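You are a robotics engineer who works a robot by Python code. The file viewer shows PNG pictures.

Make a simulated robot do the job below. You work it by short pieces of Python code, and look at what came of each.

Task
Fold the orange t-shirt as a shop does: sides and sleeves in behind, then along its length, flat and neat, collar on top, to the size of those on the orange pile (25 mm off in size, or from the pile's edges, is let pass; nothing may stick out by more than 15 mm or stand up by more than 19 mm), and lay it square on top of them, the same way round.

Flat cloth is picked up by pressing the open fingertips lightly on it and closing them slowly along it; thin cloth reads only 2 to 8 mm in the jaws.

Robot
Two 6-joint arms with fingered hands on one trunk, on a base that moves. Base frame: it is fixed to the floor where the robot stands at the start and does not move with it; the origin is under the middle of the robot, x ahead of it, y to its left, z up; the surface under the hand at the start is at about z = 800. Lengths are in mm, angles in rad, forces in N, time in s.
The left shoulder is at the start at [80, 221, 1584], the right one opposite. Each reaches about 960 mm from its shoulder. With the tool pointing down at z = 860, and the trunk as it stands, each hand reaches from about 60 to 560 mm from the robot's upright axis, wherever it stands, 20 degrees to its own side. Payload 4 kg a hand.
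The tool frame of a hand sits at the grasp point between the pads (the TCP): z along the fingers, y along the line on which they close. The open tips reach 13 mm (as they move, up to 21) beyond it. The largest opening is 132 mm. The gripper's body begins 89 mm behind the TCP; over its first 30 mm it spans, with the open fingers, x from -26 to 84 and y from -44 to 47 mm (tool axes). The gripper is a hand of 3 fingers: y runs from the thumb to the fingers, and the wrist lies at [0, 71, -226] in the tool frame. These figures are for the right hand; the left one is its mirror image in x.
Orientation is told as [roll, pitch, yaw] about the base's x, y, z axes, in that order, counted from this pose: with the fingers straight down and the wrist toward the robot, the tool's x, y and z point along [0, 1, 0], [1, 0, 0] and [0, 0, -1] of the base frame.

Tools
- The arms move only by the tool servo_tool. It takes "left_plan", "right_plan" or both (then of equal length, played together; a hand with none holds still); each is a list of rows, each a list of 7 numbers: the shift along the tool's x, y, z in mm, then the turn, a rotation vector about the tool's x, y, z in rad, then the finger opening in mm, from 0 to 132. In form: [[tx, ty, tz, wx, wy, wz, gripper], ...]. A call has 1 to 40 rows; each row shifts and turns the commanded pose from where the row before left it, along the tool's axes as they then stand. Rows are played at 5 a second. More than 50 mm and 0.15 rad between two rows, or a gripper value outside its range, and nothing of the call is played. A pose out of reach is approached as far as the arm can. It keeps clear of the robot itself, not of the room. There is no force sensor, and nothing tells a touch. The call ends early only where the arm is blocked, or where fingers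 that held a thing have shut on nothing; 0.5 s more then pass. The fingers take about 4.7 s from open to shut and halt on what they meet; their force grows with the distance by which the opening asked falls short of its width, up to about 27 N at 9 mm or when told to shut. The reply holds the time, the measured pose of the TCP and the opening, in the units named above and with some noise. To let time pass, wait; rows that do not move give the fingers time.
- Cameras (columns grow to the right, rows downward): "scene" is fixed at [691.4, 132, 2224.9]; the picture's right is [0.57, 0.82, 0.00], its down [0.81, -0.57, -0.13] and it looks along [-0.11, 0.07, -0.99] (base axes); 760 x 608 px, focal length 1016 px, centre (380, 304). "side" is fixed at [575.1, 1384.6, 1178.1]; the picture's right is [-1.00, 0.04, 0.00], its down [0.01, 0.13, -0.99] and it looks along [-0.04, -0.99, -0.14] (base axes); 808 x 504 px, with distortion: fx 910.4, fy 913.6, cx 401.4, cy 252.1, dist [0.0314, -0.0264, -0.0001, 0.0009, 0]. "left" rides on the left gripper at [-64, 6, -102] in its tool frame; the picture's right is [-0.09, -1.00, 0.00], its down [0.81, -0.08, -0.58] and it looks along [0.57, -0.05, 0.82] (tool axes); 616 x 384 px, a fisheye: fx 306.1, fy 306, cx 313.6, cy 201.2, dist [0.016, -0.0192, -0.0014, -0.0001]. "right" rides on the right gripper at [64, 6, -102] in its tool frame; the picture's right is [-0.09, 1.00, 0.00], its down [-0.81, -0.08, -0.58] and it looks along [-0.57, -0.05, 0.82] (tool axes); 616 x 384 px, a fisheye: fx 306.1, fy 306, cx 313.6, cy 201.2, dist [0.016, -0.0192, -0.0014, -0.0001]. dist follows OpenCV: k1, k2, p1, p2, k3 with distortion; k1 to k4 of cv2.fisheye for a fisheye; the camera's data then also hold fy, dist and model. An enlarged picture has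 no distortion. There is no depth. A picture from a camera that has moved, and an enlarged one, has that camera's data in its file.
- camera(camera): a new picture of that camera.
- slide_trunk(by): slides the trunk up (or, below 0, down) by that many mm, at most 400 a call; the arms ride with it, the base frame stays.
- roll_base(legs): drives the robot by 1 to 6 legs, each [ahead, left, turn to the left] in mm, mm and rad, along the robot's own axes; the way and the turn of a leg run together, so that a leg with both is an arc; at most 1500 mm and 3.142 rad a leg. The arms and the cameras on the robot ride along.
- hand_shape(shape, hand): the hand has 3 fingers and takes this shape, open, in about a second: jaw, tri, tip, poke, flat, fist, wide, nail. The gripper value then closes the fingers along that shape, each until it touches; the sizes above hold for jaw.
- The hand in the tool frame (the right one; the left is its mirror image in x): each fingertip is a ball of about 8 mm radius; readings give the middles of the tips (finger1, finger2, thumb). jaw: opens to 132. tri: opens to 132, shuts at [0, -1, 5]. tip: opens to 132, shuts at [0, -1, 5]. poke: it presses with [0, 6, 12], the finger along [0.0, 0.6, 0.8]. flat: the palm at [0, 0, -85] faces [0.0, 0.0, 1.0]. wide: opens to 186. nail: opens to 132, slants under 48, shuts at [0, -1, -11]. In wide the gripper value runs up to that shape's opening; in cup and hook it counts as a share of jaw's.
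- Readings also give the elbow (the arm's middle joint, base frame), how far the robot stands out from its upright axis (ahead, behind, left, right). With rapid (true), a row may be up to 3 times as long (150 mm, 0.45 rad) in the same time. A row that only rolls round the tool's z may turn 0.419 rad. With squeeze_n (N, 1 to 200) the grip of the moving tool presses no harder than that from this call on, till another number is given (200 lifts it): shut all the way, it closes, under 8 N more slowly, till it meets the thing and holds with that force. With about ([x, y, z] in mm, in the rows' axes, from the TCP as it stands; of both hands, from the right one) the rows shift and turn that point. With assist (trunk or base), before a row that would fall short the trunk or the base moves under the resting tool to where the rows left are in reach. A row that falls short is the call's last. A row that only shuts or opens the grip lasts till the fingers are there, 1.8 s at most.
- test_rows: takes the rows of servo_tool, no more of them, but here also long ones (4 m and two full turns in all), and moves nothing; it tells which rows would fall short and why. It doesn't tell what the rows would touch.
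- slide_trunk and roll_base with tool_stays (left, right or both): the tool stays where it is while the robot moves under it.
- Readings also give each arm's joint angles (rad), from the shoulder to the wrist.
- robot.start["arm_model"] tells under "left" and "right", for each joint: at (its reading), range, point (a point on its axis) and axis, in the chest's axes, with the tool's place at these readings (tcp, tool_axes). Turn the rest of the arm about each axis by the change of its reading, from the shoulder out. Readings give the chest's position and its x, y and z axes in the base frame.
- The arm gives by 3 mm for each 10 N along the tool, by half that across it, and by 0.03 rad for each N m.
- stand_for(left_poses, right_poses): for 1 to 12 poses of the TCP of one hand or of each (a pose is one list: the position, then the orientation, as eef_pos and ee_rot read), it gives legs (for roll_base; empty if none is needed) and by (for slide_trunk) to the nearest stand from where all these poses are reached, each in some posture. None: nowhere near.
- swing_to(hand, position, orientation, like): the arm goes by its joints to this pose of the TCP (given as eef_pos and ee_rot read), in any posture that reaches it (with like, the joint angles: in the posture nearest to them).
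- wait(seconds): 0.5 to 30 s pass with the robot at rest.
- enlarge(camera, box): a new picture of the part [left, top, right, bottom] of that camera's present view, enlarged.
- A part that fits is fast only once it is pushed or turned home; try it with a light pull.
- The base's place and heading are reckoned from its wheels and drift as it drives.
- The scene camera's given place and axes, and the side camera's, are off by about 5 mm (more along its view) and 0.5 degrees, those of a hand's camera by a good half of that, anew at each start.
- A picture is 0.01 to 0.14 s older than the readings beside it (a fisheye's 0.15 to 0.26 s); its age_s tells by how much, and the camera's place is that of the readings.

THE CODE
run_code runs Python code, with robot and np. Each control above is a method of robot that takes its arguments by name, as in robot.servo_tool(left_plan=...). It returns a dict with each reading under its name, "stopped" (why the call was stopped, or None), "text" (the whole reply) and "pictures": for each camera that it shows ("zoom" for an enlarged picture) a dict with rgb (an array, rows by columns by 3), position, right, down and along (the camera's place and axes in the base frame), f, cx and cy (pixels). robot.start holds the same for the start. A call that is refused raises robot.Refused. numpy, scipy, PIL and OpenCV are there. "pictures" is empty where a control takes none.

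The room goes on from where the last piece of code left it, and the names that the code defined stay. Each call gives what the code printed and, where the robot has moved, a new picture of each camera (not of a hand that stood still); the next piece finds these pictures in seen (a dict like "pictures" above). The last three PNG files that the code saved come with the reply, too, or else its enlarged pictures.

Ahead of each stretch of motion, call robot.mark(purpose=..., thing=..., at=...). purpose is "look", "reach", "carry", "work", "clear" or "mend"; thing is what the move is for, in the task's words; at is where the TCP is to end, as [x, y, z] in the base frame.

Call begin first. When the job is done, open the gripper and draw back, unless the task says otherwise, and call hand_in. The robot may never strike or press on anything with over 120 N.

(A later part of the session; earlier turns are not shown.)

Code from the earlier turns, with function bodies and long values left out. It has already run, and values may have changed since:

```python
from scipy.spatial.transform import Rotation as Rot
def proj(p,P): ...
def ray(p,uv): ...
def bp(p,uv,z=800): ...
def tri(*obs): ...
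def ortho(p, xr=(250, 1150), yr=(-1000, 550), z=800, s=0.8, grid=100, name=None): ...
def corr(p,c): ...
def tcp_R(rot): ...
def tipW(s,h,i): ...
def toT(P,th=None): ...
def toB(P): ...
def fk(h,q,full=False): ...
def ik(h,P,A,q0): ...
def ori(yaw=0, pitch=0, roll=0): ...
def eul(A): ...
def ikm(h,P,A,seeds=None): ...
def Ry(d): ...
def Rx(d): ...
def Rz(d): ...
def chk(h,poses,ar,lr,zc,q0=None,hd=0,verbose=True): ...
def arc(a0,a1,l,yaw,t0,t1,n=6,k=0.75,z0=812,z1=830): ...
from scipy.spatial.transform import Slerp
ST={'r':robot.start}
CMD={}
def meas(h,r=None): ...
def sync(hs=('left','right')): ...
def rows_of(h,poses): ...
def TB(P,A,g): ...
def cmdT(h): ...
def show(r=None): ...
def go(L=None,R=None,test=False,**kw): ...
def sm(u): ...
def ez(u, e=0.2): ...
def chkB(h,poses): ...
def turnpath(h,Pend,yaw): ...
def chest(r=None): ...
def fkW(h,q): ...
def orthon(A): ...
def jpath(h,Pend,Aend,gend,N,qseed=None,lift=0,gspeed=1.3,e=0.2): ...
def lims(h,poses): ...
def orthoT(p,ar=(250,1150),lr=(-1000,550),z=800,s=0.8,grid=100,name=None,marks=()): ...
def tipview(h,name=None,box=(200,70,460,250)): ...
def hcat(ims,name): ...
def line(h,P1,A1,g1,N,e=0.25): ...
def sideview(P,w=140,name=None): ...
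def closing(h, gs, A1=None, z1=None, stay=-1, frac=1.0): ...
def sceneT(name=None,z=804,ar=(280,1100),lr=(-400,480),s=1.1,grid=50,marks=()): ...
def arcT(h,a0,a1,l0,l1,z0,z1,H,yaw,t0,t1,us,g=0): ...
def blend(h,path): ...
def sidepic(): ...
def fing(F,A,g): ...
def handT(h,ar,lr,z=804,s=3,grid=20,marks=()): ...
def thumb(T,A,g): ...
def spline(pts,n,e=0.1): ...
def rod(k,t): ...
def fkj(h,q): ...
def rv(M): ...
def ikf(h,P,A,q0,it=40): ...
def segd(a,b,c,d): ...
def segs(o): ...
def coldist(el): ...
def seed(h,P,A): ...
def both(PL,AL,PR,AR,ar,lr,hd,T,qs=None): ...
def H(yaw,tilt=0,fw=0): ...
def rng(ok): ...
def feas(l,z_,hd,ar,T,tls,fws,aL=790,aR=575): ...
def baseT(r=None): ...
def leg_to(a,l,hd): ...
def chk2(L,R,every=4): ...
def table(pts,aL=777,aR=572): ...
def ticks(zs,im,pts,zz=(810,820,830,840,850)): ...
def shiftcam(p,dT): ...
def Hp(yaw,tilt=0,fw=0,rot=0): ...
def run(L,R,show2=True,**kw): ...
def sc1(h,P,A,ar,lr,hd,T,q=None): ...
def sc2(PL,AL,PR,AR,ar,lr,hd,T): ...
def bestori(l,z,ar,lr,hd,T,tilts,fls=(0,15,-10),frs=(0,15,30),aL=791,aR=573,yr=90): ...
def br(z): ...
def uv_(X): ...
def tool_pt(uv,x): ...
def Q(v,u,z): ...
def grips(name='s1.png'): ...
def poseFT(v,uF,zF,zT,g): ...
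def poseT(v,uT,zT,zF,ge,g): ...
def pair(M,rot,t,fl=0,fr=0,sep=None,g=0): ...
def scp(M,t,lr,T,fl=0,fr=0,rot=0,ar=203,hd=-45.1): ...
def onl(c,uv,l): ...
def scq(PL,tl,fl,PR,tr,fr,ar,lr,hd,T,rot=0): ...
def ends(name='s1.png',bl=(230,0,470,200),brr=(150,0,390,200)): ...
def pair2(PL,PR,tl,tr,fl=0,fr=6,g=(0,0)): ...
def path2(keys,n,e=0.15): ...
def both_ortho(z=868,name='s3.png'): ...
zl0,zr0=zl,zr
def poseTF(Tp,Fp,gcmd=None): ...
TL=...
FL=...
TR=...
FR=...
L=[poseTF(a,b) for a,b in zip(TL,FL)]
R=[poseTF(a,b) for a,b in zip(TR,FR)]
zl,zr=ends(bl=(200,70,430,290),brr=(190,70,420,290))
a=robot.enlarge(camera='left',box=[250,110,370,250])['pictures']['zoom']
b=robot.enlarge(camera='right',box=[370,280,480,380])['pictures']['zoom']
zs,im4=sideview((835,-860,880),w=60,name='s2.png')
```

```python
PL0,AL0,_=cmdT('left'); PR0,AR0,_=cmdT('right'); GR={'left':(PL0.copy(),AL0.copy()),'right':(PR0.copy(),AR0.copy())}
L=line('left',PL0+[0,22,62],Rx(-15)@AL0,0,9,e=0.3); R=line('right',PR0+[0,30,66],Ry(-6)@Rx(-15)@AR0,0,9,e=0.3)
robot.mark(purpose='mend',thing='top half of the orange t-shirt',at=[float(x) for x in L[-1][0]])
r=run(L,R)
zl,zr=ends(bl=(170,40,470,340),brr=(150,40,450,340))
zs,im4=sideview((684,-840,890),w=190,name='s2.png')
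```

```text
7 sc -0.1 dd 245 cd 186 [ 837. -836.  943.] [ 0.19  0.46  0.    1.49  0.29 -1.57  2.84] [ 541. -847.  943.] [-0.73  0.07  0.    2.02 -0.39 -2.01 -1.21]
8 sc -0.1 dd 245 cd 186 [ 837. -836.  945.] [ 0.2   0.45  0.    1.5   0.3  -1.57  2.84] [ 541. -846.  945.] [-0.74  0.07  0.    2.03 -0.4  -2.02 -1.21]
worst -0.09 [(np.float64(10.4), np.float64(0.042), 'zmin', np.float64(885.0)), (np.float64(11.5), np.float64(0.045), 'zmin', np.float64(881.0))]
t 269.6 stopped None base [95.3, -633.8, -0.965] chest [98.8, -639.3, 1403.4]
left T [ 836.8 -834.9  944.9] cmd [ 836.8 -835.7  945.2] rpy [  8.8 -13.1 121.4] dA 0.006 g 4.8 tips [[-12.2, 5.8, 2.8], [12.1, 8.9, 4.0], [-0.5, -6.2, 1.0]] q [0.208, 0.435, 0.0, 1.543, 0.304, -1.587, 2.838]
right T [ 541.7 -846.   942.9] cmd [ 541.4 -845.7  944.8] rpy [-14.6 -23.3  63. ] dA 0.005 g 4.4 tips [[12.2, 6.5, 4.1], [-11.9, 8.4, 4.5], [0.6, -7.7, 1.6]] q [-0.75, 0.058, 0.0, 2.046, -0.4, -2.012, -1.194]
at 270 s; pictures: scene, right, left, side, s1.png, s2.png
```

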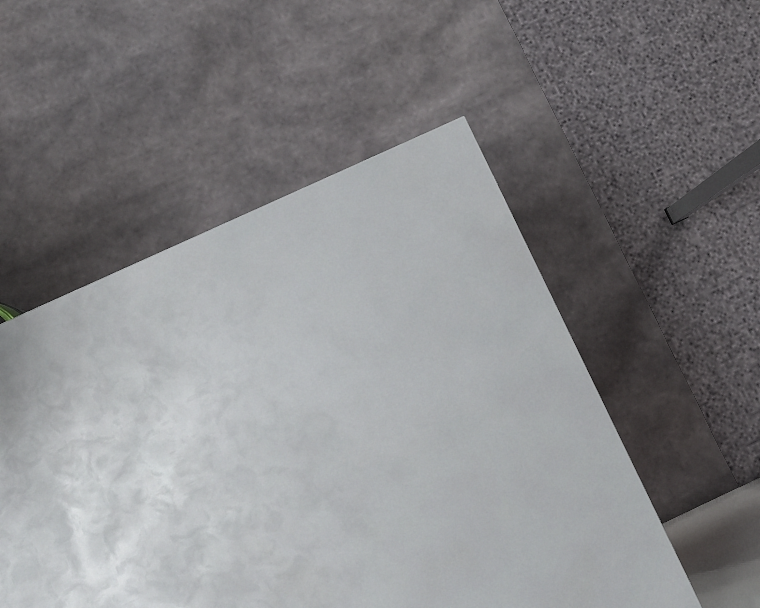

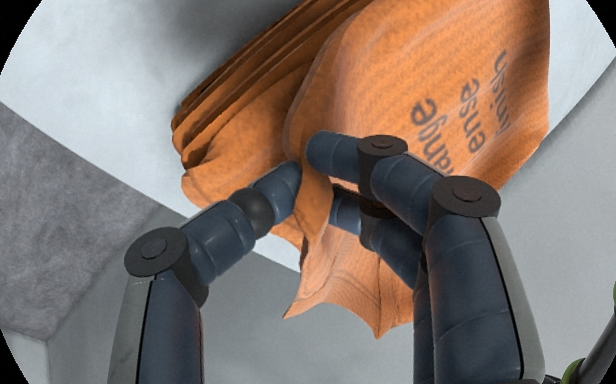

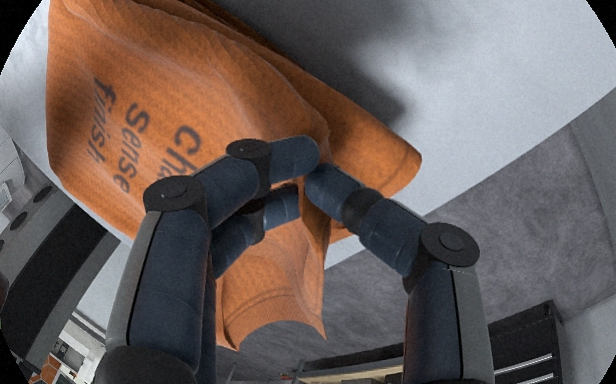

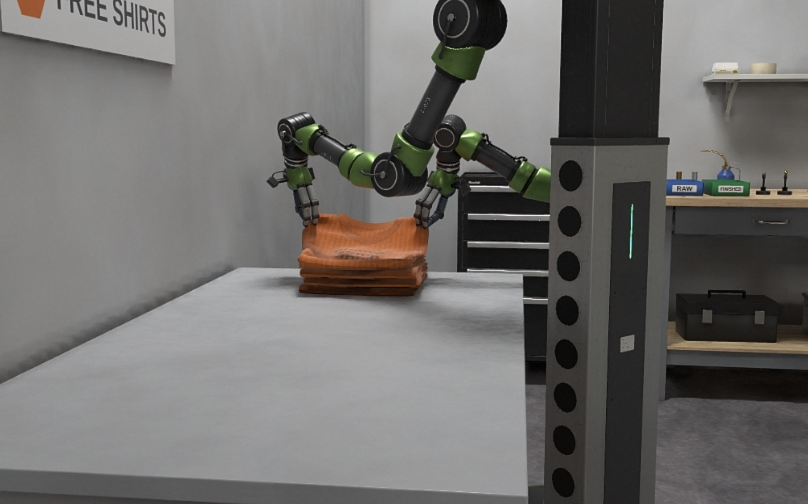

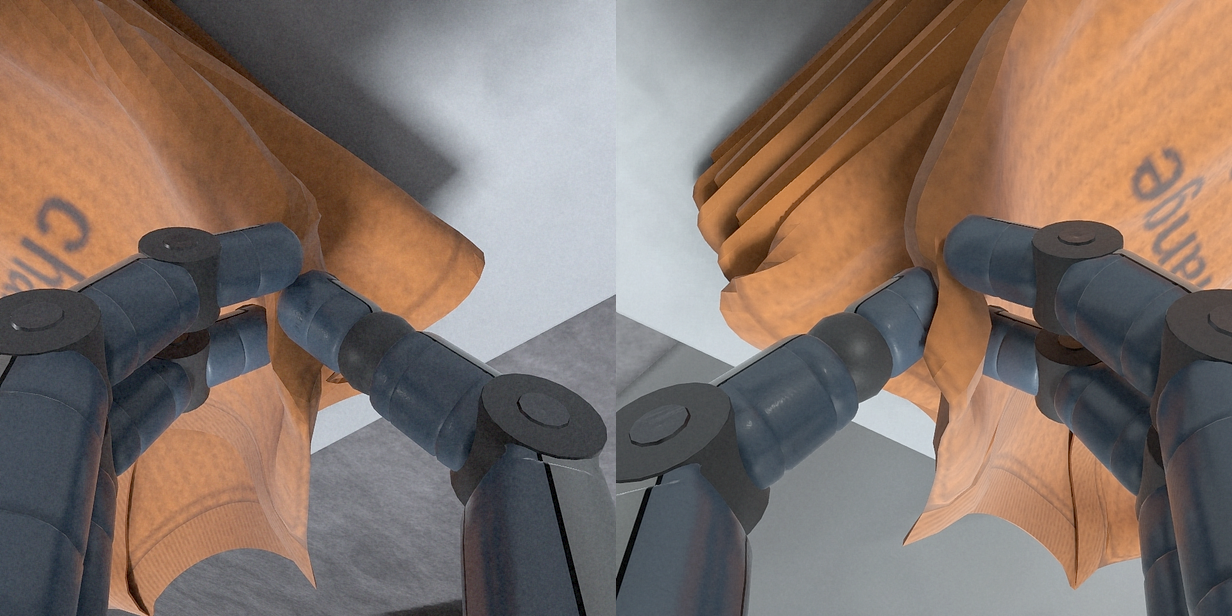

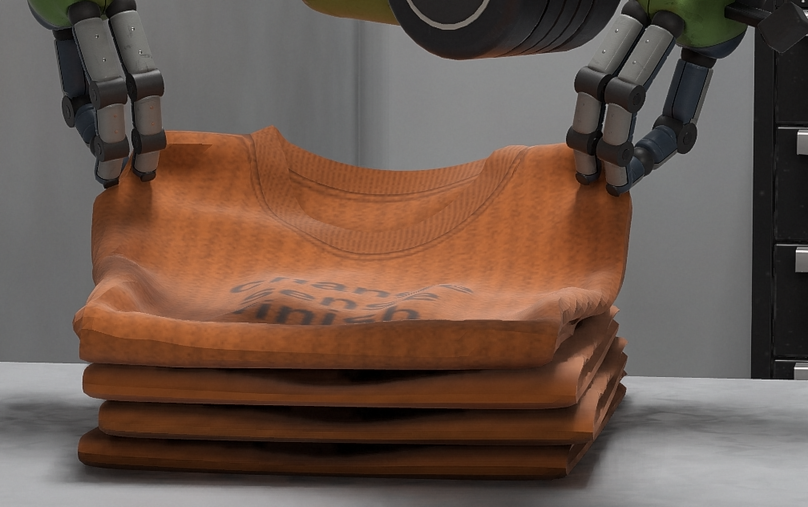

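```python
ALg,ARg=GR['left'][1],GR['right'][1]
def oo(th,fr,fl=0): return Ry(-fl)@Rx(-th)@ALg, Ry(-fr)@Rx(-th)@ARg
for T,rel,z in ((1403,-400,944),(1403,-340,950),(1403,-280,955),(1473,-280,1025),(1473,-250,900),(1473,-230,828),(1420,-230,828),(1420,-280,828)):
    s=[]
    for th,fr in ((15,6),(35,6),(50,6),(50,0),(70,6),(70,0)):
        AL,AR=oo(th,fr); s.append('%d/%d %.1f(%.1f/%.1f/%.0f)'%(th,fr,*sc2((837,rel,z),AL,(542,rel-8,z),AR,205,0,-45.2,T)))
    print(T,rel,z,s)
```

```text
1403 -400 944 ['15/6 0.2(0.2/1.5/296)', '35/6 1.3(1.3/2.6/272)', '50/6 2.9(2.9/3.2/250)', '50/0 2.6(2.9/2.6/239)', '70/6 2.7(6.9/3.4/218)', '70/0 2.5(6.9/3.2/212)']
1403 -340 950 ['15/6 0.6(0.6/0.8/280)', '35/6 1.5(1.5/1.6/256)', '50/6 1.9(3.0/1.9/228)', '50/0 1.4(3.0/1.4/219)', '70/6 1.5(6.4/2.0/189)', '70/0 1.3(6.4/1.7/183)']
1403 -280 955 ['15/6 0.1(1.0/0.1/262)', '35/6 0.5(1.9/0.5/234)', '50/6 0.7(3.2/0.7/197)', '50/0 0.2(3.2/0.2/194)', '70/6 0.2(6.2/0.5/155)', '70/0 0.0(6.2/0.4/151)']
1473 -280 1025 ['15/6 0.1(1.0/0.1/262)', '35/6 0.5(1.9/0.5/234)', '50/6 0.7(3.2/0.7/197)', '50/0 0.2(3.2/0.2/194)', '70/6 0.2(6.2/0.5/155)', '70/0 0.0(6.2/0.4/151)']
1473 -250 900 ['15/6 2.3(2.3/3.2/247)', '35/6 2.3(4.4/2.7/207)', '50/6 1.1(6.7/2.0/177)', '50/0 0.7(6.7/1.5/167)', '70/6 0.6(8.1/0.8/165)', '70/0 0.2(8.1/0.6/156)']
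1473 -230 828 ['15/6 3.4(3.4/5.0/252)', '35/6 2.5(6.4/4.0/213)', '50/6 1.9(7.3/2.9/197)', '50/0 1.4(7.3/2.4/184)', '70/6 1.4(3.7/1.4/229)', '70/0 1.2(3.7/1.2/217)']
1420 -230 828 ['15/6 2.8(2.8/3.5/240)', '35/6 1.9(5.0/2.8/198)', '50/6 0.8(7.4/1.9/169)', '50/0 0.4(7.4/1.4/160)', '70/6 0.6(7.5/0.6/169)', '70/0 0.4(7.5/0.5/159)']
1420 -280 828 ['15/6 2.2(2.2/4.0/263)', '35/6 3.0(4.5/3.6/225)', '50/6 2.0(7.2/2.9/200)', '50/0 1.6(7.2/2.4/189)', '70/6 1.6(6.6/1.6/195)', '70/0 1.4(6.6/1.4/186)']
at 270 s; pictures: none, as the robot has not moved
```

```python
def resync0():
    sync()
    for h in CMD: CMD[h]=(*CMD[h][:2],0)
a0,l0,h0=baseT()
robot.mark(purpose='mend',thing='top half of the orange t-shirt',at=[float(x) for x in toB(np.array([837,-730,1023.]))])
r=robot.roll_base(legs=[leg_to(203,l0+165,-45.2)],tool_stays='both'); ST['r']=r; resync0(); show(); print(baseT())
if not r['stopped']:
    AL,AR=oo(50,6)
    L=line('left',[837,-735,960],AL,0,12,e=0.25); R=line('right',[542,-745,960],AR,0,12,e=0.25)
    r=run(L,R)
    if r and not r['stopped']:
        r=robot.slide_trunk(by=62); ST['r']=r; resync0(); show()
zl,zr=ends(bl=(150,20,520,360),brr=(100,20,470,360))
zs,im4=sideview((684,-740,920),w=230,name='s2.png')
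```

```text
t 274.2 stopped None base [121.2, -473.2, -0.964] chest [125.4, -475.2, 1403.4]
left T [ 836.4 -831.1  944.7] cmd [ 836.4 -831.1  944.7] rpy [  8.8 -13.2 121.5] dA 0.000 g 4.8 tips [[-11.5, 6.1, 4.2], [12.1, 8.9, 4.0], [-0.5, -6.2, 1.0]] q [-0.012, 0.756, 0.0, 0.995, 0.222, -1.312, 2.983]
right T [ 541.2 -842.7  944.4] cmd [ 541.2 -842.7  944.4] rpy [-14.  -23.3  62.9] dA 0.000 g 4.4 tips [[12.2, 6.5, 4.1], [-11.9, 8.4, 4.5], [0.6, -7.7, 1.6]] q [-0.346, 0.169, 0.0, 1.915, -0.323, -1.878, -1.543]
(np.float64(202.30532019963002), np.float64(-444.61245756155455), np.float64(-45.13313145061136))
7 sc 1.3 dd 241 cd 184 [ 837. -762.  956.] [ 0.21  0.43  0.    1.46  0.66 -1.25  2.8 ] [ 542. -772.  956.] [-0.76  0.07  0.    1.99 -0.85 -1.88 -1.3 ]
11 sc 0.9 dd 205 cd 175 [ 837. -735.  960.] [ 0.31  0.34  0.    1.54  0.86 -1.21  2.69] [ 542. -745.  960.] [-0.92  0.07  0.    1.94 -1.05 -1.92 -1.22]
worst 0.32 [(np.float64(10.8), np.float64(0.067), 'zmin', np.float64(945.0)), (np.float64(11.0), np.float64(0.068), 'zmin', np.float64(945.0))]
t 277.0 stopped None base [121.2, -473.2, -0.964] chest [125.4, -473.5, 1403.4]
left T [ 836.8 -734.2  960.2] cmd [ 837. -735.  960.] rpy [ 26.9  16.8 122.2] dA 0.006 g 3.7 tips [[-11.8, 3.8, 3.4], [11.8, 7.3, 3.6], [-0.2, -4.4, 0.9]] q [0.309, 0.328, 0.0, 1.567, 0.859, -1.211, 2.705]
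right T [ 542.5 -744.6  959.8] cmd [ 542. -745.  960.] rpy [-30.4   7.7  61.6] dA 0.003 g 4.1 tips [[12.2, 6.5, 4.1], [-12.3, 6.9, 4.1], [-0.6, -8.0, 1.8]] q [-0.922, 0.061, 0.0, 1.955, -1.052, -1.922, -1.222]
t 278.6 stopped None base [121.2, -473.2, -0.964] chest [125.6, -473.7, 1465.5]
left T [ 837.3 -734.  1021.3] cmd [ 837.3 -734.  1021.3] rpy [ 26.9  16.7 122.2] dA 0.000 g 3.7 tips [[-11.8, 3.8, 3.4], [11.8, 7.3, 3.6], [-0.2, -4.4, 0.9]] q [0.309, 0.328, 0.0, 1.564, 0.86, -1.211, 2.704]
right T [ 542.5 -744.5 1021.4] cmd [ 542.5 -744.5 1021.4] rpy [-30.3   7.7  61.7] dA 0.000 g 4.1 tips [[12.2, 6.5, 4.1], [-12.3, 6.9, 4.1], [-0.6, -8.0, 1.8]] q [-0.922, 0.059, 0.0, 1.955, -1.051, -1.922, -1.222]
at 279 s; pictures: scene, right, left, side, s1.png, s2.png
```

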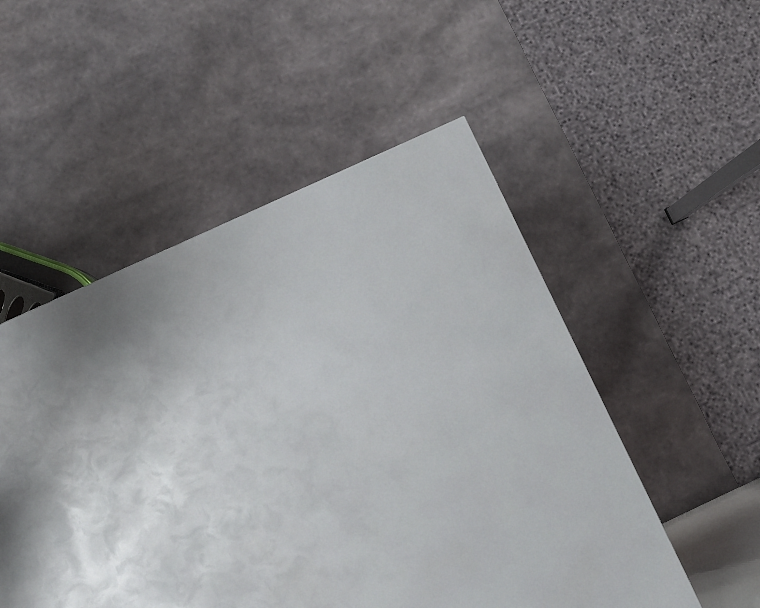

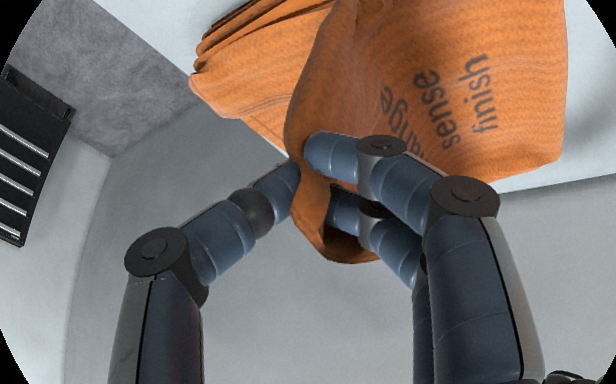

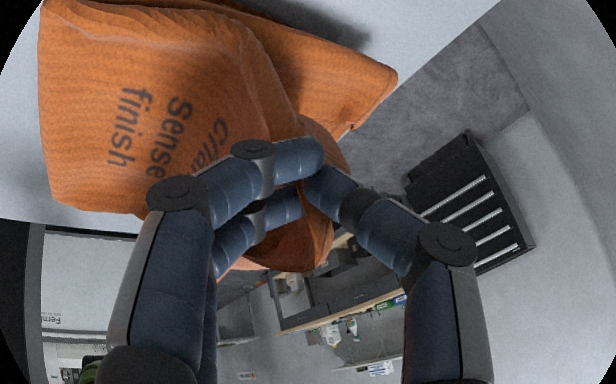

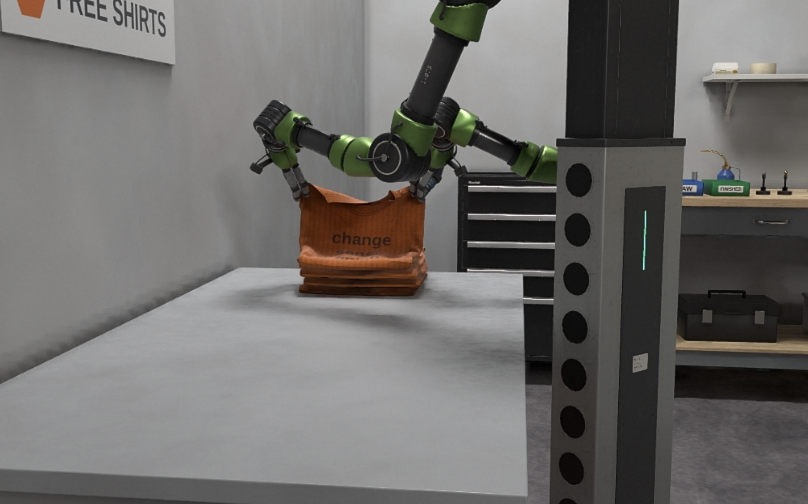

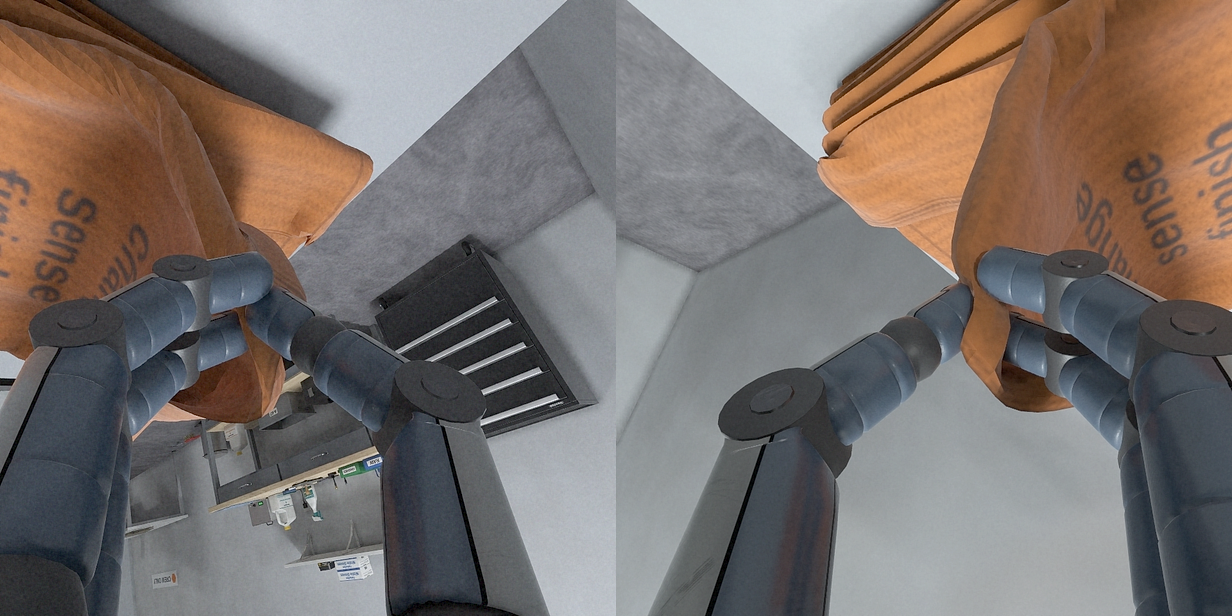

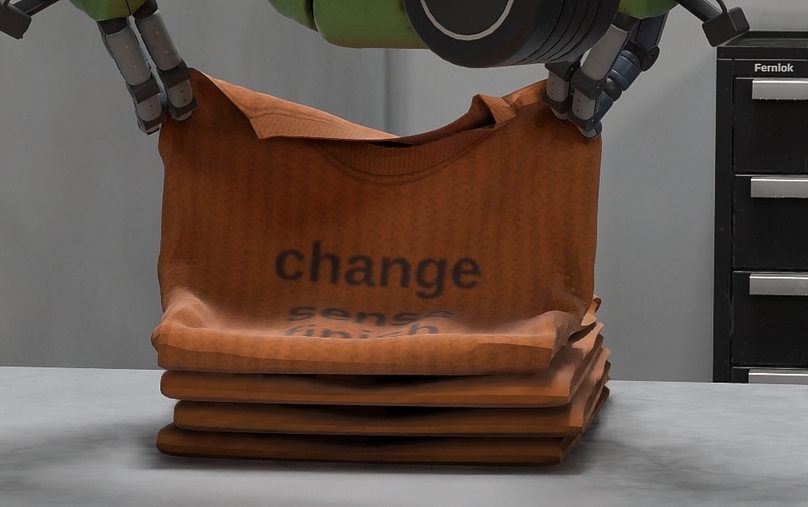

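```python
a0,l0,h0=baseT()
robot.mark(purpose='mend',thing='top half of the orange t-shirt',at=[float(x) for x in toB(np.array([837,-390,1021.]))])
r=robot.roll_base(legs=[leg_to(203,l0+335,-45.2)]); ST['r']=r; resync0(); show(); print(baseT())
zl,zr=ends(bl=(100,0,520,360),brr=(100,0,520,360))
zs,im4=sideview((684,-450,920),w=280,name='s2.png')
```

```text
t 281.6 stopped None base [176.9, -127.1, -0.974] chest [179.8, -128.6, 1465.5]
left T [ 827.4 -390.6 1022. ] cmd [ 827.4 -390.6 1022. ] rpy [ 27.   16.8 121.7] dA 0.000 g 3.7 tips [[-11.8, 3.8, 3.4], [11.8, 7.3, 3.6], [-0.2, -4.4, 0.9]] q [0.309, 0.328, 0.0, 1.566, 0.86, -1.213, 2.704]
right T [ 532.6 -398.6 1022.5] cmd [ 532.6 -398.6 1022.5] rpy [-30.4   7.7  61.2] dA 0.000 g 4.1 tips [[12.2, 6.5, 4.1], [-12.3, 6.9, 4.1], [-0.6, -8.0, 1.8]] q [-0.922, 0.059, 0.0, 1.957, -1.052, -1.923, -1.222]
(np.float64(196.4477234237694), np.float64(-94.10798032907837), np.float64(-45.70608924574218))
at 282 s; pictures: scene, right, left, side, s1.png, s2.png
```

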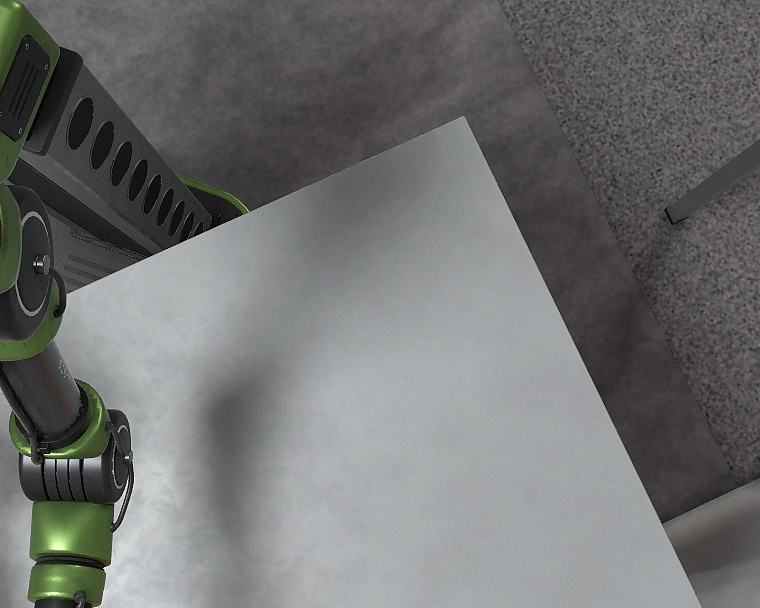

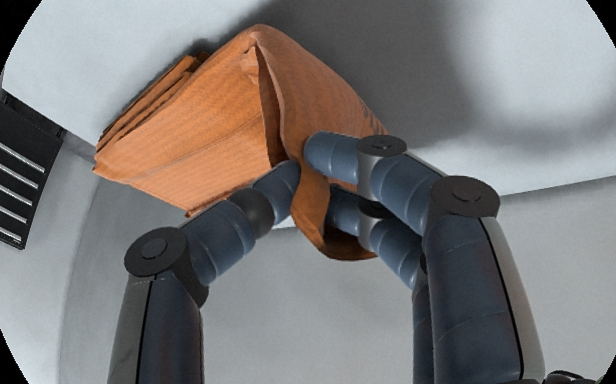

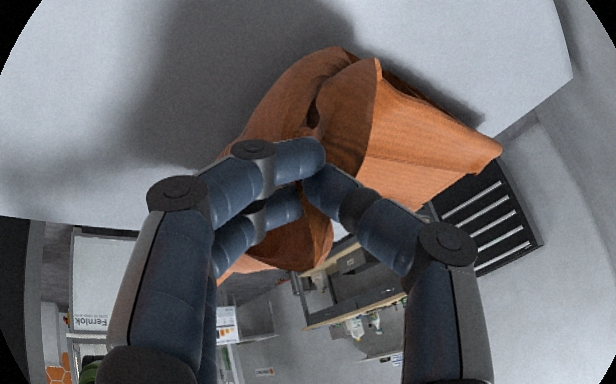

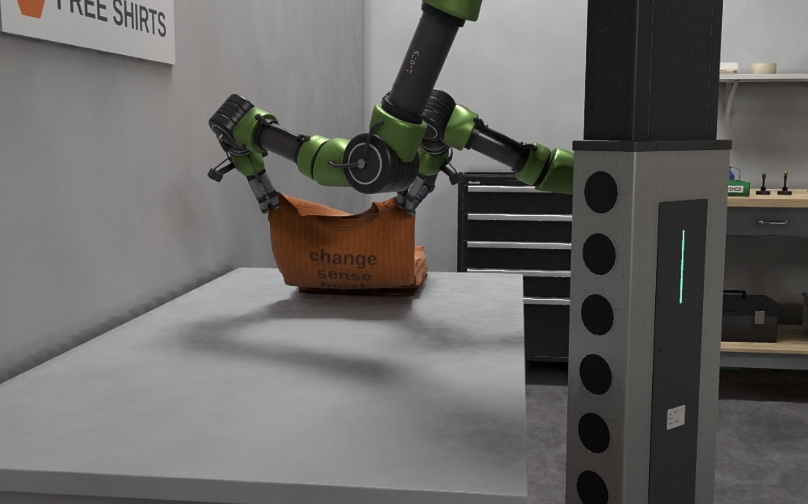

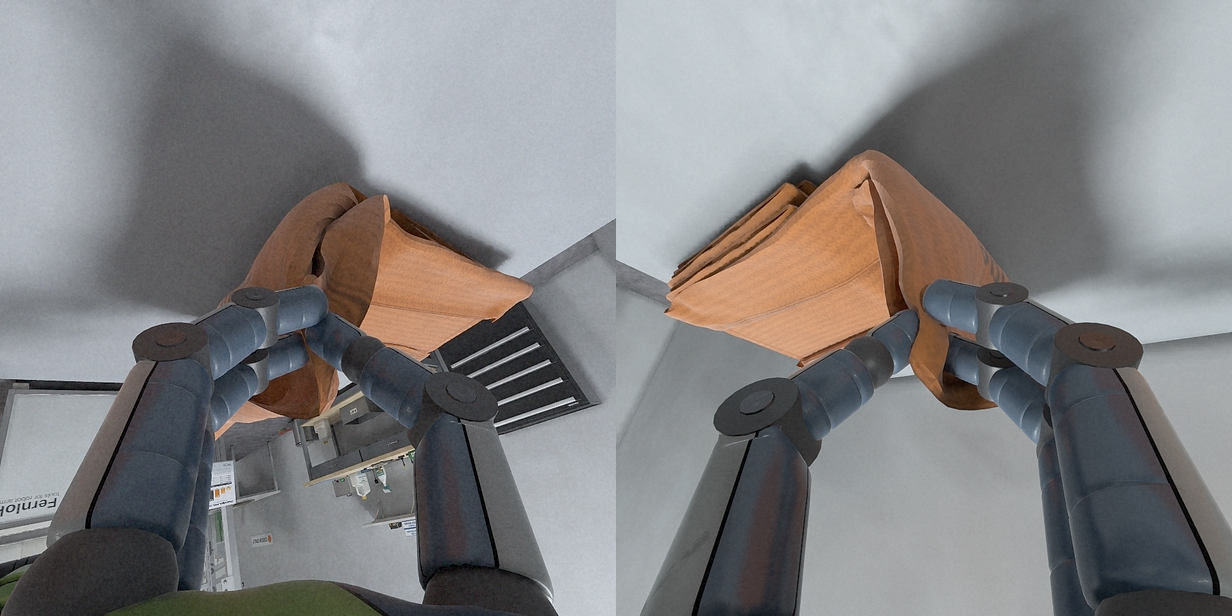

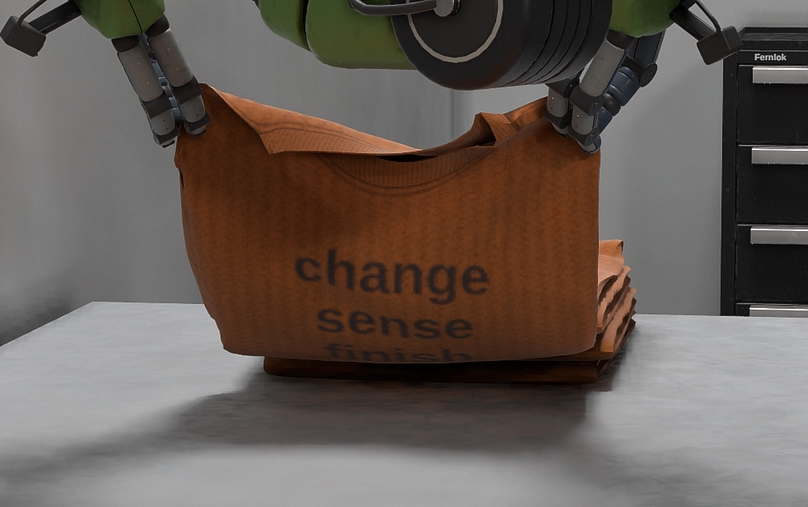

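```python
PL0,AL0,_=cmdT('left'); PR0,AR0,_=cmdT('right')
AL=Rx(-22)@AL0; AR=Ry(5)@Rx(-22)@AR0; plans={}
for h,P0,A0,P1,A1 in(('left',PL0,AL0,[830,-302,888],AL),('right',PR0,AR0,[531,-308,888],AR)):
    P1=np.array(P1,float); mid=(P0+P1)/2+[0,8,6]; sl=Slerp([0,1],Rot.from_matrix([A0,A1]))
    plans[h]=[TB(p,sl(min(1,float(ez((i+1)/13,0.25)))).as_matrix(),0) for i,p in enumerate(spline([P0,mid,P1],13,e=0.25))]
robot.mark(purpose='mend',thing='top half of the orange t-shirt',at=[float(x) for x in plans['left'][-1][0]])
r=run(plans['left'],plans['right'])
zl,zr=ends(bl=(130,0,500,340),brr=(110,0,480,340))
zs,im4=sideview((684,-350,860),w=260,name='s2.png')
```

```text
5 sc -0.0 dd 150 cd 164 [ 829. -343.  967.] [ 0.45  0.23  0.    1.44  1.17 -1.15  2.38] [ 532. -350.  968.] [-1.11  0.08  0.    1.69 -1.18 -1.95 -1.01]
6 sc -0.5 dd 138 cd 163 [ 829. -334.  954.] [ 0.48  0.22  0.    1.39  1.24 -1.15  2.3 ] [ 532. -340.  954.] [-1.14  0.09  0.    1.62 -1.2  -1.96 -0.96]
7 sc -0.8 dd 129 cd 163 [ 829. -325.  939.] [ 0.51  0.22  0.    1.34  1.32 -1.16  2.21] [ 532. -332.  939.] [-1.17  0.11  0.    1.54 -1.22 -1.97 -0.9 ]
8 sc -1.0 dd 126 cd 162 [ 829. -318.  924.] [ 0.54  0.22  0.    1.27  1.39 -1.17  2.12] [ 531. -324.  925.] [-1.2   0.13  0.    1.45 -1.23 -1.98 -0.85]
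9 sc -0.9 dd 128 cd 163 [ 830. -311.  909.] [ 0.56  0.23  0.    1.19  1.46 -1.18  2.03] [ 531. -317.  909.] [-1.23  0.15  0.    1.36 -1.24 -1.99 -0.79]
10 sc -0.6 dd 135 cd 164 [ 830. -306.  897.] [ 0.58  0.24  0.    1.12  1.51 -1.2   1.96] [ 531. -312.  898.] [-1.24  0.17  0.    1.28 -1.24 -1.99 -0.74]
11 sc -0.4 dd 141 cd 165 [ 830. -303.  890.] [ 0.59  0.25  0.    1.07  1.54 -1.21  1.91] [ 531. -309.  890.] [-1.25  0.19  0.    1.22 -1.24 -2.   -0.71]
12 sc -0.3 dd 143 cd 165 [ 830. -302.  888.] [ 0.59  0.25  0.    1.05  1.55 -1.22  1.9 ] [ 531. -308.  888.] [-1.26  0.19  0.    1.21 -1.24 -2.   -0.7 ]
worst -0.97 [(np.float64(16.6), np.float64(0.039), 'zmin', np.float64(888.0)), (np.float64(16.8), np.float64(0.04), 'zmin', np.float64(888.0))]
t 284.9 stopped None base [176.9, -127.1, -0.974] chest [179.9, -129.0, 1465.5]
left T [ 830.2 -303.   887.6] cmd [ 830. -302.  888.] rpy [ 41.   34.9 127.8] dA 0.004 g 3.7 tips [[-11.8, 3.8, 3.4], [11.8, 7.3, 3.6], [-0.2, -4.4, 0.9]] q [0.595, 0.244, 0.0, 1.073, 1.548, -1.222, 1.909]
right T [ 531.3 -309.1  888.3] cmd [ 531. -308.  888.] rpy [-37.   29.3  60.2] dA 0.004 g 4.1 tips [[12.2, 6.5, 4.1], [-12.3, 6.9, 4.1], [-0.6, -8.0, 1.8]] q [-1.26, 0.185, 0.0, 1.225, -1.246, -2.002, -0.712]
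at 285 s; pictures: scene, right, left, side, s1.png, s2.png
```

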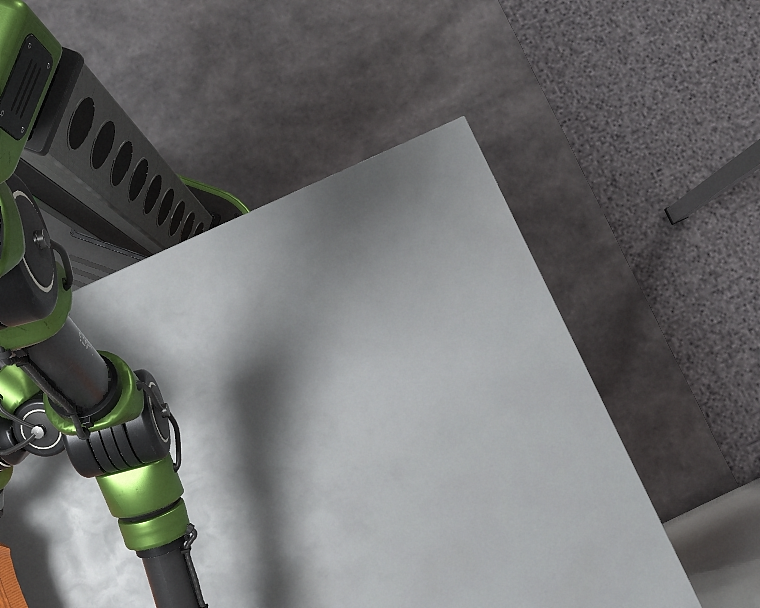

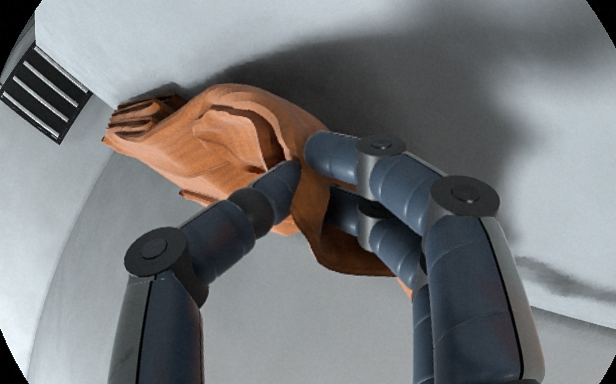

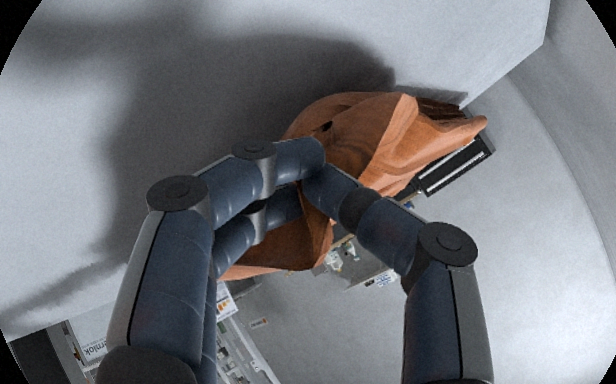

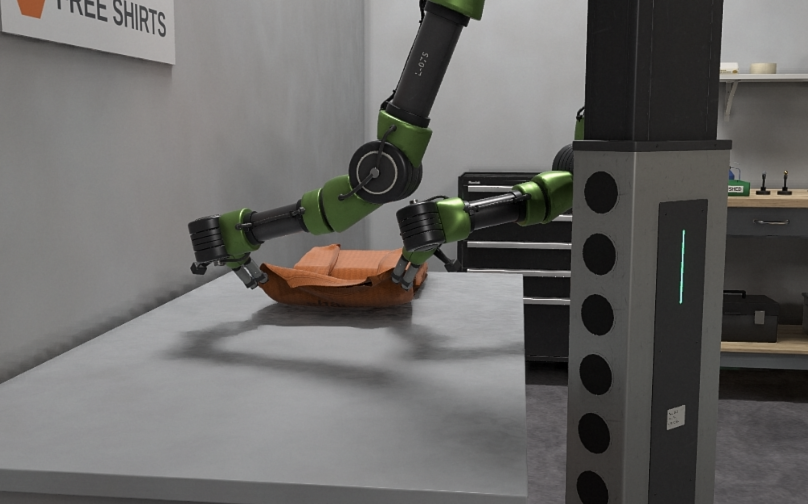

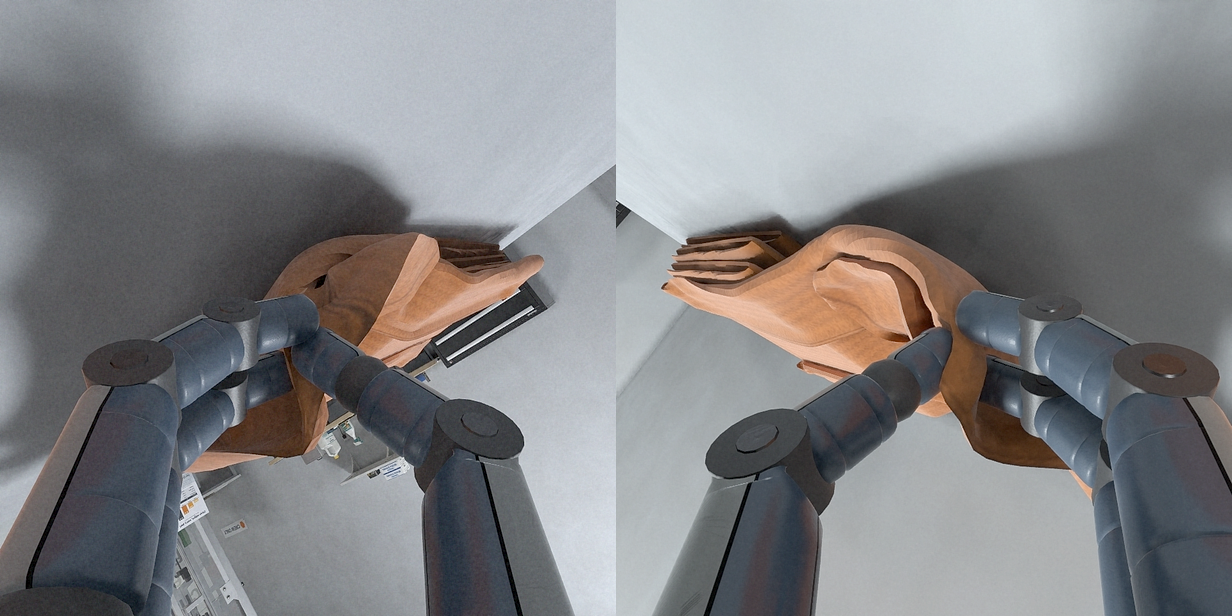

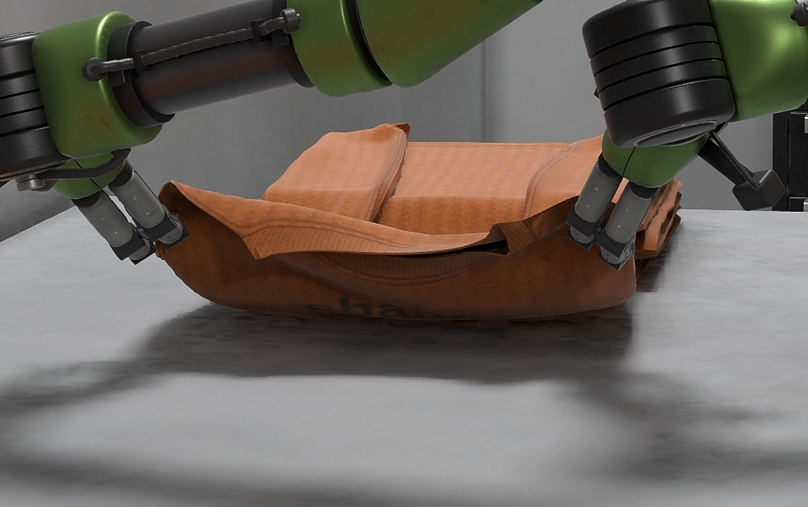

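```python
def lowpts(h,P,A,g):
    sg=-1 if h=='left' else 1
    pts={'cam':[64*sg,6,-102],'knO':[22*sg,g/2+30,-16],'knI':[-22*sg,g/2+30,-16],'kn2':[22*sg,g/2+45,-46],'wrist':[0,71,-226],'body':[30*sg,47,-100]}
    return {k:round(float((P+A@np.array(v))[2])) for k,v in pts.items()}
PL0,AL0,_=cmdT('left'); PR0,AR0,_=cmdT('right'); ar,lr,hd=baseT(); T=ST['r']['chest position'][2]
print(lowpts('left',PL0,AL0,4),lowpts('right',PR0,AR0,4))
for rl,fl,rr,fr in ((20,-15,-20,15),(10,-10,-10,12),(0,0,0,8)):
    AL=Hp(90,36,fl,rl); AR=Hp(90,32,fr,rr)
    print(rl,lowpts('left',np.array([830,-300,838.]),AL,4),lowpts('right',np.array([531,-306,838.]),AR,4),'%.1f(%.1f/%.1f/%.0f)'%sc2((830,-300,838),AL,(531,-306,838),AR,ar,lr,hd,T),np.degrees(np.linalg.norm(rv(AL@AL0.T))).round(),np.degrees(np.linalg.norm(rv(AR@AR0.T))).round())
```

```text
{'cam': 913, 'knO': 868, 'knI': 891, 'kn2': 878, 'wrist': 987, 'body': 907} {'cam': 922, 'knO': 872, 'knI': 895, 'kn2': 885, 'wrist': 1010, 'body': 919}
20 {'cam': 898, 'knO': 827, 'knI': 838, 'kn2': 842, 'wrist': 974, 'body': 882} {'cam': 902, 'knO': 829, 'knI': 840, 'kn2': 846, 'wrist': 987, 'body': 888} -1.6(9.3/-0.1/109) 19.0 19.0
10 {'cam': 905, 'knO': 828, 'knI': 836, 'kn2': 844, 'wrist': 977, 'body': 885} {'cam': 906, 'knO': 830, 'knI': 839, 'kn2': 847, 'wrist': 989, 'body': 890} -0.8(8.6/0.8/129) 24.0 20.0
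0 {'cam': 917, 'knO': 832, 'knI': 832, 'kn2': 848, 'wrist': 979, 'body': 891} {'cam': 912, 'knO': 832, 'knI': 838, 'kn2': 849, 'wrist': 991, 'body': 893} -0.2(7.5/1.8/144) 36.0 26.0
at 285 s; pictures: none, as the robot has not moved
```

```python
plans={}
for h,Pe,Ae,Pv,Av in(('left',[830,-298,832.],Hp(90,36,-10,10),[815,-420,1075],H(90,10,0)),('right',[531,-304,832.],Hp(90,32,12,-10),[555,-440,1075],H(90,10,14))):
    o=line(h,np.array(Pe),Ae,0,7); F=np.array(Pe)+Ae@np.array([0,10,5.])
    for gi in (14,20,26,32,32): o.append(TB(fing(F,Ae,gi),Ae,gi))
    sl=Slerp([0,1],Rot.from_matrix([Ae,Av])); Fv=np.array(Pv)+Av@np.array([0,30,5.]); out=np.array([1 if h=='left' else -1,0,0])
    pts=spline([F,F+[0,14,0]+10*out,F+[0,26,10]+20*out,F+[0,25,55]+20*out,F*0.5+Fv*0.5+[0,15,25],Fv],24,e=0.12)
    for i,p in enumerate(pts):
        u=float(np.clip((i-2)/21,0,1)); A=sl(u).as_matrix(); gi=32+14*u; o.append(TB(fing(p,A,gi),A,gi))
    plans[h]=o
robot.mark(purpose='clear',thing='top half of the orange t-shirt',at=[float(x) for x in plans['left'][-1][0]])
r=run(plans['left'],plans['right'])
def strip_ortho(z=815,lr=(-720,-180),name='s3.png',ar=(460,920),s=1.6):
    pL=robot.camera(camera='left')['pictures']['left']; pR=robot.camera(camera='right')['pictures']['right']
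    iL=orthoT(pL,ar,lr,z=z,s=s,grid=20); iR=orthoT(pR,ar,lr,z=z,s=s,grid=20); hcat([iL,iR],name); return pL,pR
pL,pR=strip_ortho()
zs,im4=sideview((684,-450,830),w=260,name='s2.png')
```

```text
0 sc -0.3 dd 143 cd 166 [ 830. -302.  885.] [ 0.59  0.25  0.    1.05  1.54 -1.22  1.88] [ 531. -308.  885.] [-1.26  0.2   0.    1.19 -1.23 -2.   -0.71]
1 sc -0.3 dd 143 cd 169 [ 830. -301.  876.] [ 0.58  0.24  0.    1.06  1.52 -1.21  1.82] [ 531. -307.  876.] [-1.25  0.22  0.    1.16 -1.21 -1.99 -0.74]
2 sc -0.4 dd 139 cd 173 [ 830. -300.  865.] [ 0.57  0.23  0.    1.07  1.5  -1.19  1.76] [ 531. -306.  865.] [-1.23  0.24  0.    1.11 -1.18 -1.97 -0.78]
3 sc -0.5 dd 137 cd 178 [ 830. -300.  855.] [ 0.56  0.22  0.    1.07  1.48 -1.18  1.69] [ 531. -306.  855.] [-1.22  0.27  0.    1.05 -1.15 -1.96 -0.81]
4 sc -0.5 dd 136 cd 183 [ 830. -299.  844.] [ 0.55  0.21  0.    1.08  1.46 -1.16  1.62] [ 531. -305.  844.] [-1.21  0.3   0.    0.99 -1.12 -1.94 -0.84]
5 sc -0.7 dd 133 cd 188 [ 830. -298.  835.] [ 0.54  0.2   0.    1.08  1.44 -1.14  1.56] [ 531. -304.  835.] [-1.2   0.33  0.    0.93 -1.1  -1.93 -0.86]
6 sc -0.7 dd 132 cd 190 [ 830. -298.  832.] [ 0.54  0.19  0.    1.08  1.44 -1.13  1.54] [ 531. -304.  832.] [-1.2   0.34  0.    0.91 -1.09 -1.92 -0.87]
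7 sc -0.7 dd 133 cd 190 [ 831. -302.  835.] [ 0.53  0.2   0.    1.09  1.43 -1.13  1.55] [ 530. -308.  835.] [-1.19  0.33  0.    0.94 -1.1  -1.92 -0.88]
8 sc -0.6 dd 134 cd 189 [ 832. -304.  837.] [ 0.53  0.2   0.    1.09  1.43 -1.12  1.55] [ 529. -311.  836.] [-1.19  0.32  0.    0.95 -1.1  -1.92 -0.9 ]
9 sc -0.6 dd 135 cd 189 [ 833. -307.  838.] [ 0.52  0.2   0.    1.09  1.43 -1.12  1.56] [ 528. -313.  838.] [-1.18  0.31  0.    0.97 -1.11 -1.92 -0.91]
10 sc -0.6 dd 136 cd 188 [ 833. -309.  840.] [ 0.52  0.2   0.    1.09  1.43 -1.12  1.56] [ 527. -315.  839.] [-1.18  0.3   0.    0.99 -1.11 -1.92 -0.92]
11 sc -0.6 dd 136 cd 188 [ 833. -309.  840.] [ 0.52  0.2   0.    1.09  1.43 -1.12  1.56] [ 527. -315.  839.] [-1.18  0.3   0.    0.99 -1.11 -1.92 -0.92]
12 sc -0.5 dd 137 cd 187 [ 835. -307.  840.] [ 0.52  0.21  0.    1.09  1.43 -1.12  1.56] [ 526. -313.  839.] [-1.18  0.3   0.    0.99 -1.11 -1.93 -0.91]
13 sc -0.4 dd 140 cd 184 [ 839. -301.  839.] [ 0.54  0.22  0.    1.08  1.43 -1.14  1.55] [ 521. -307.  838.] [-1.2   0.3   0.    1.   -1.1  -1.94 -0.91]
14 sc -0.4 dd 139 cd 179 [ 847. -291.  842.] [ 0.56  0.23  0.    1.07  1.42 -1.16  1.55] [ 514. -297.  841.] [-1.23  0.28  0.    1.03 -1.1  -1.97 -0.91]
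15 sc -0.6 dd 136 cd 172 [ 854. -283.  851.] [ 0.58  0.23  0.    1.1   1.38 -1.19  1.59] [ 506. -289.  851.] [-1.24  0.24  0.    1.12 -1.1  -2.   -0.95]
16 sc -1.0 dd 126 cd 168 [ 856. -280.  864.] [ 0.58  0.23  0.    1.16  1.33 -1.2   1.65] [ 504. -287.  865.] [-1.25  0.21  0.    1.21 -1.11 -2.01 -1.01]
17 sc -1.4 dd 116 cd 167 [ 855. -282.  880.] [ 0.57  0.21  0.    1.24  1.29 -1.21  1.71] [ 505. -289.  881.] [-1.24  0.19  0.    1.3  -1.13 -2.01 -1.07]
18 sc -1.6 dd 111 cd 166 [ 852. -287.  895.] [ 0.55  0.2   0.    1.31  1.24 -1.22  1.78] [ 508. -294.  897.] [-1.22  0.17  0.    1.38 -1.14 -2.01 -1.14]
19 sc -1.5 dd 111 cd 167 [ 849. -293.  909.] [ 0.53  0.19  0.    1.37  1.2  -1.23  1.84] [ 512. -301.  911.] [-1.2   0.16  0.    1.44 -1.15 -1.99 -1.2 ]
20 sc -1.4 dd 116 cd 168 [ 845. -300.  922.] [ 0.5   0.19  0.    1.43  1.16 -1.23  1.89] [ 517. -309.  924.] [-1.18  0.15  0.    1.5  -1.15 -1.98 -1.25]
21 sc -1.1 dd 122 cd 169 [ 841. -308.  934.] [ 0.48  0.19  0.    1.47  1.12 -1.24  1.94] [ 521. -317.  935.] [-1.15  0.15  0.    1.55 -1.15 -1.96 -1.3 ]
22 sc -0.8 dd 129 cd 171 [ 837. -317.  945.] [ 0.45  0.19  0.    1.51  1.08 -1.25  1.99] [ 526. -327.  946.] [-1.12  0.14  0.    1.6  -1.15 -1.93 -1.35]
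23 sc -0.5 dd 138 cd 173 [ 833. -326.  956.] [ 0.42  0.2   0.    1.55  1.04 -1.25  2.04] [ 530. -337.  957.] [-1.09  0.14  0.    1.64 -1.14 -1.91 -1.4 ]
24 sc -0.1 dd 148 cd 176 [ 829. -336.  966.] [ 0.39  0.21  0.    1.58  1.   -1.26  2.08] [ 535. -348.  967.] [-1.06  0.14  0.    1.68 -1.13 -1.89 -1.44]
31 sc 2.2 dd 204 cd 200 [ 817. -399. 1045.] [ 0.21  0.36  0.    1.66  0.75 -1.4   2.33] [ 552. -417. 1045.] [-0.83  0.17  0.    1.92 -0.99 -1.79 -1.78]
35 sc 2.3 dd 224 cd 217 [ 815. -421. 1075.] [ 0.14  0.45  0.    1.64  0.65 -1.49  2.39] [ 555. -441. 1075.] [-0.73  0.21  0.    2.   -0.88 -1.78 -1.91]
worst -1.57 [(np.float64(16.3), np.float64(0.079), 'zmin', np.float64(832.0)), (np.float64(16.7), np.float64(0.067), 'zmin', np.float64(832.0))]
t 292.9 stopped None base [176.9, -127.1, -0.974] chest [179.8, -130.6, 1465.5]
left T [ 815.  -422.1 1075. ] cmd [ 815.  -421.  1075.2] rpy [-0.  10.4 89.8] dA 0.007 g 44.0 tips [[-11.4, 30.5, 4.7], [12.5, 30.7, 5.4], [0.0, -31.2, 4.6]] q [0.138, 0.445, 0.0, 1.665, 0.656, -1.492, 2.389]
right T [ 554.5 -441.7 1074.9] cmd [ 555.  -441.  1075.2] rpy [-14.    9.9  87.3] dA 0.008 g 44.0 tips [[11.8, 30.5, 4.1], [-11.7, 30.0, 5.2], [-0.1, -32.1, 4.0]] q [-0.74, 0.199, 0.0, 2.012, -0.892, -1.785, -1.909]
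at 293 s; pictures: scene, right, left, side, s3.png, s2.png
```

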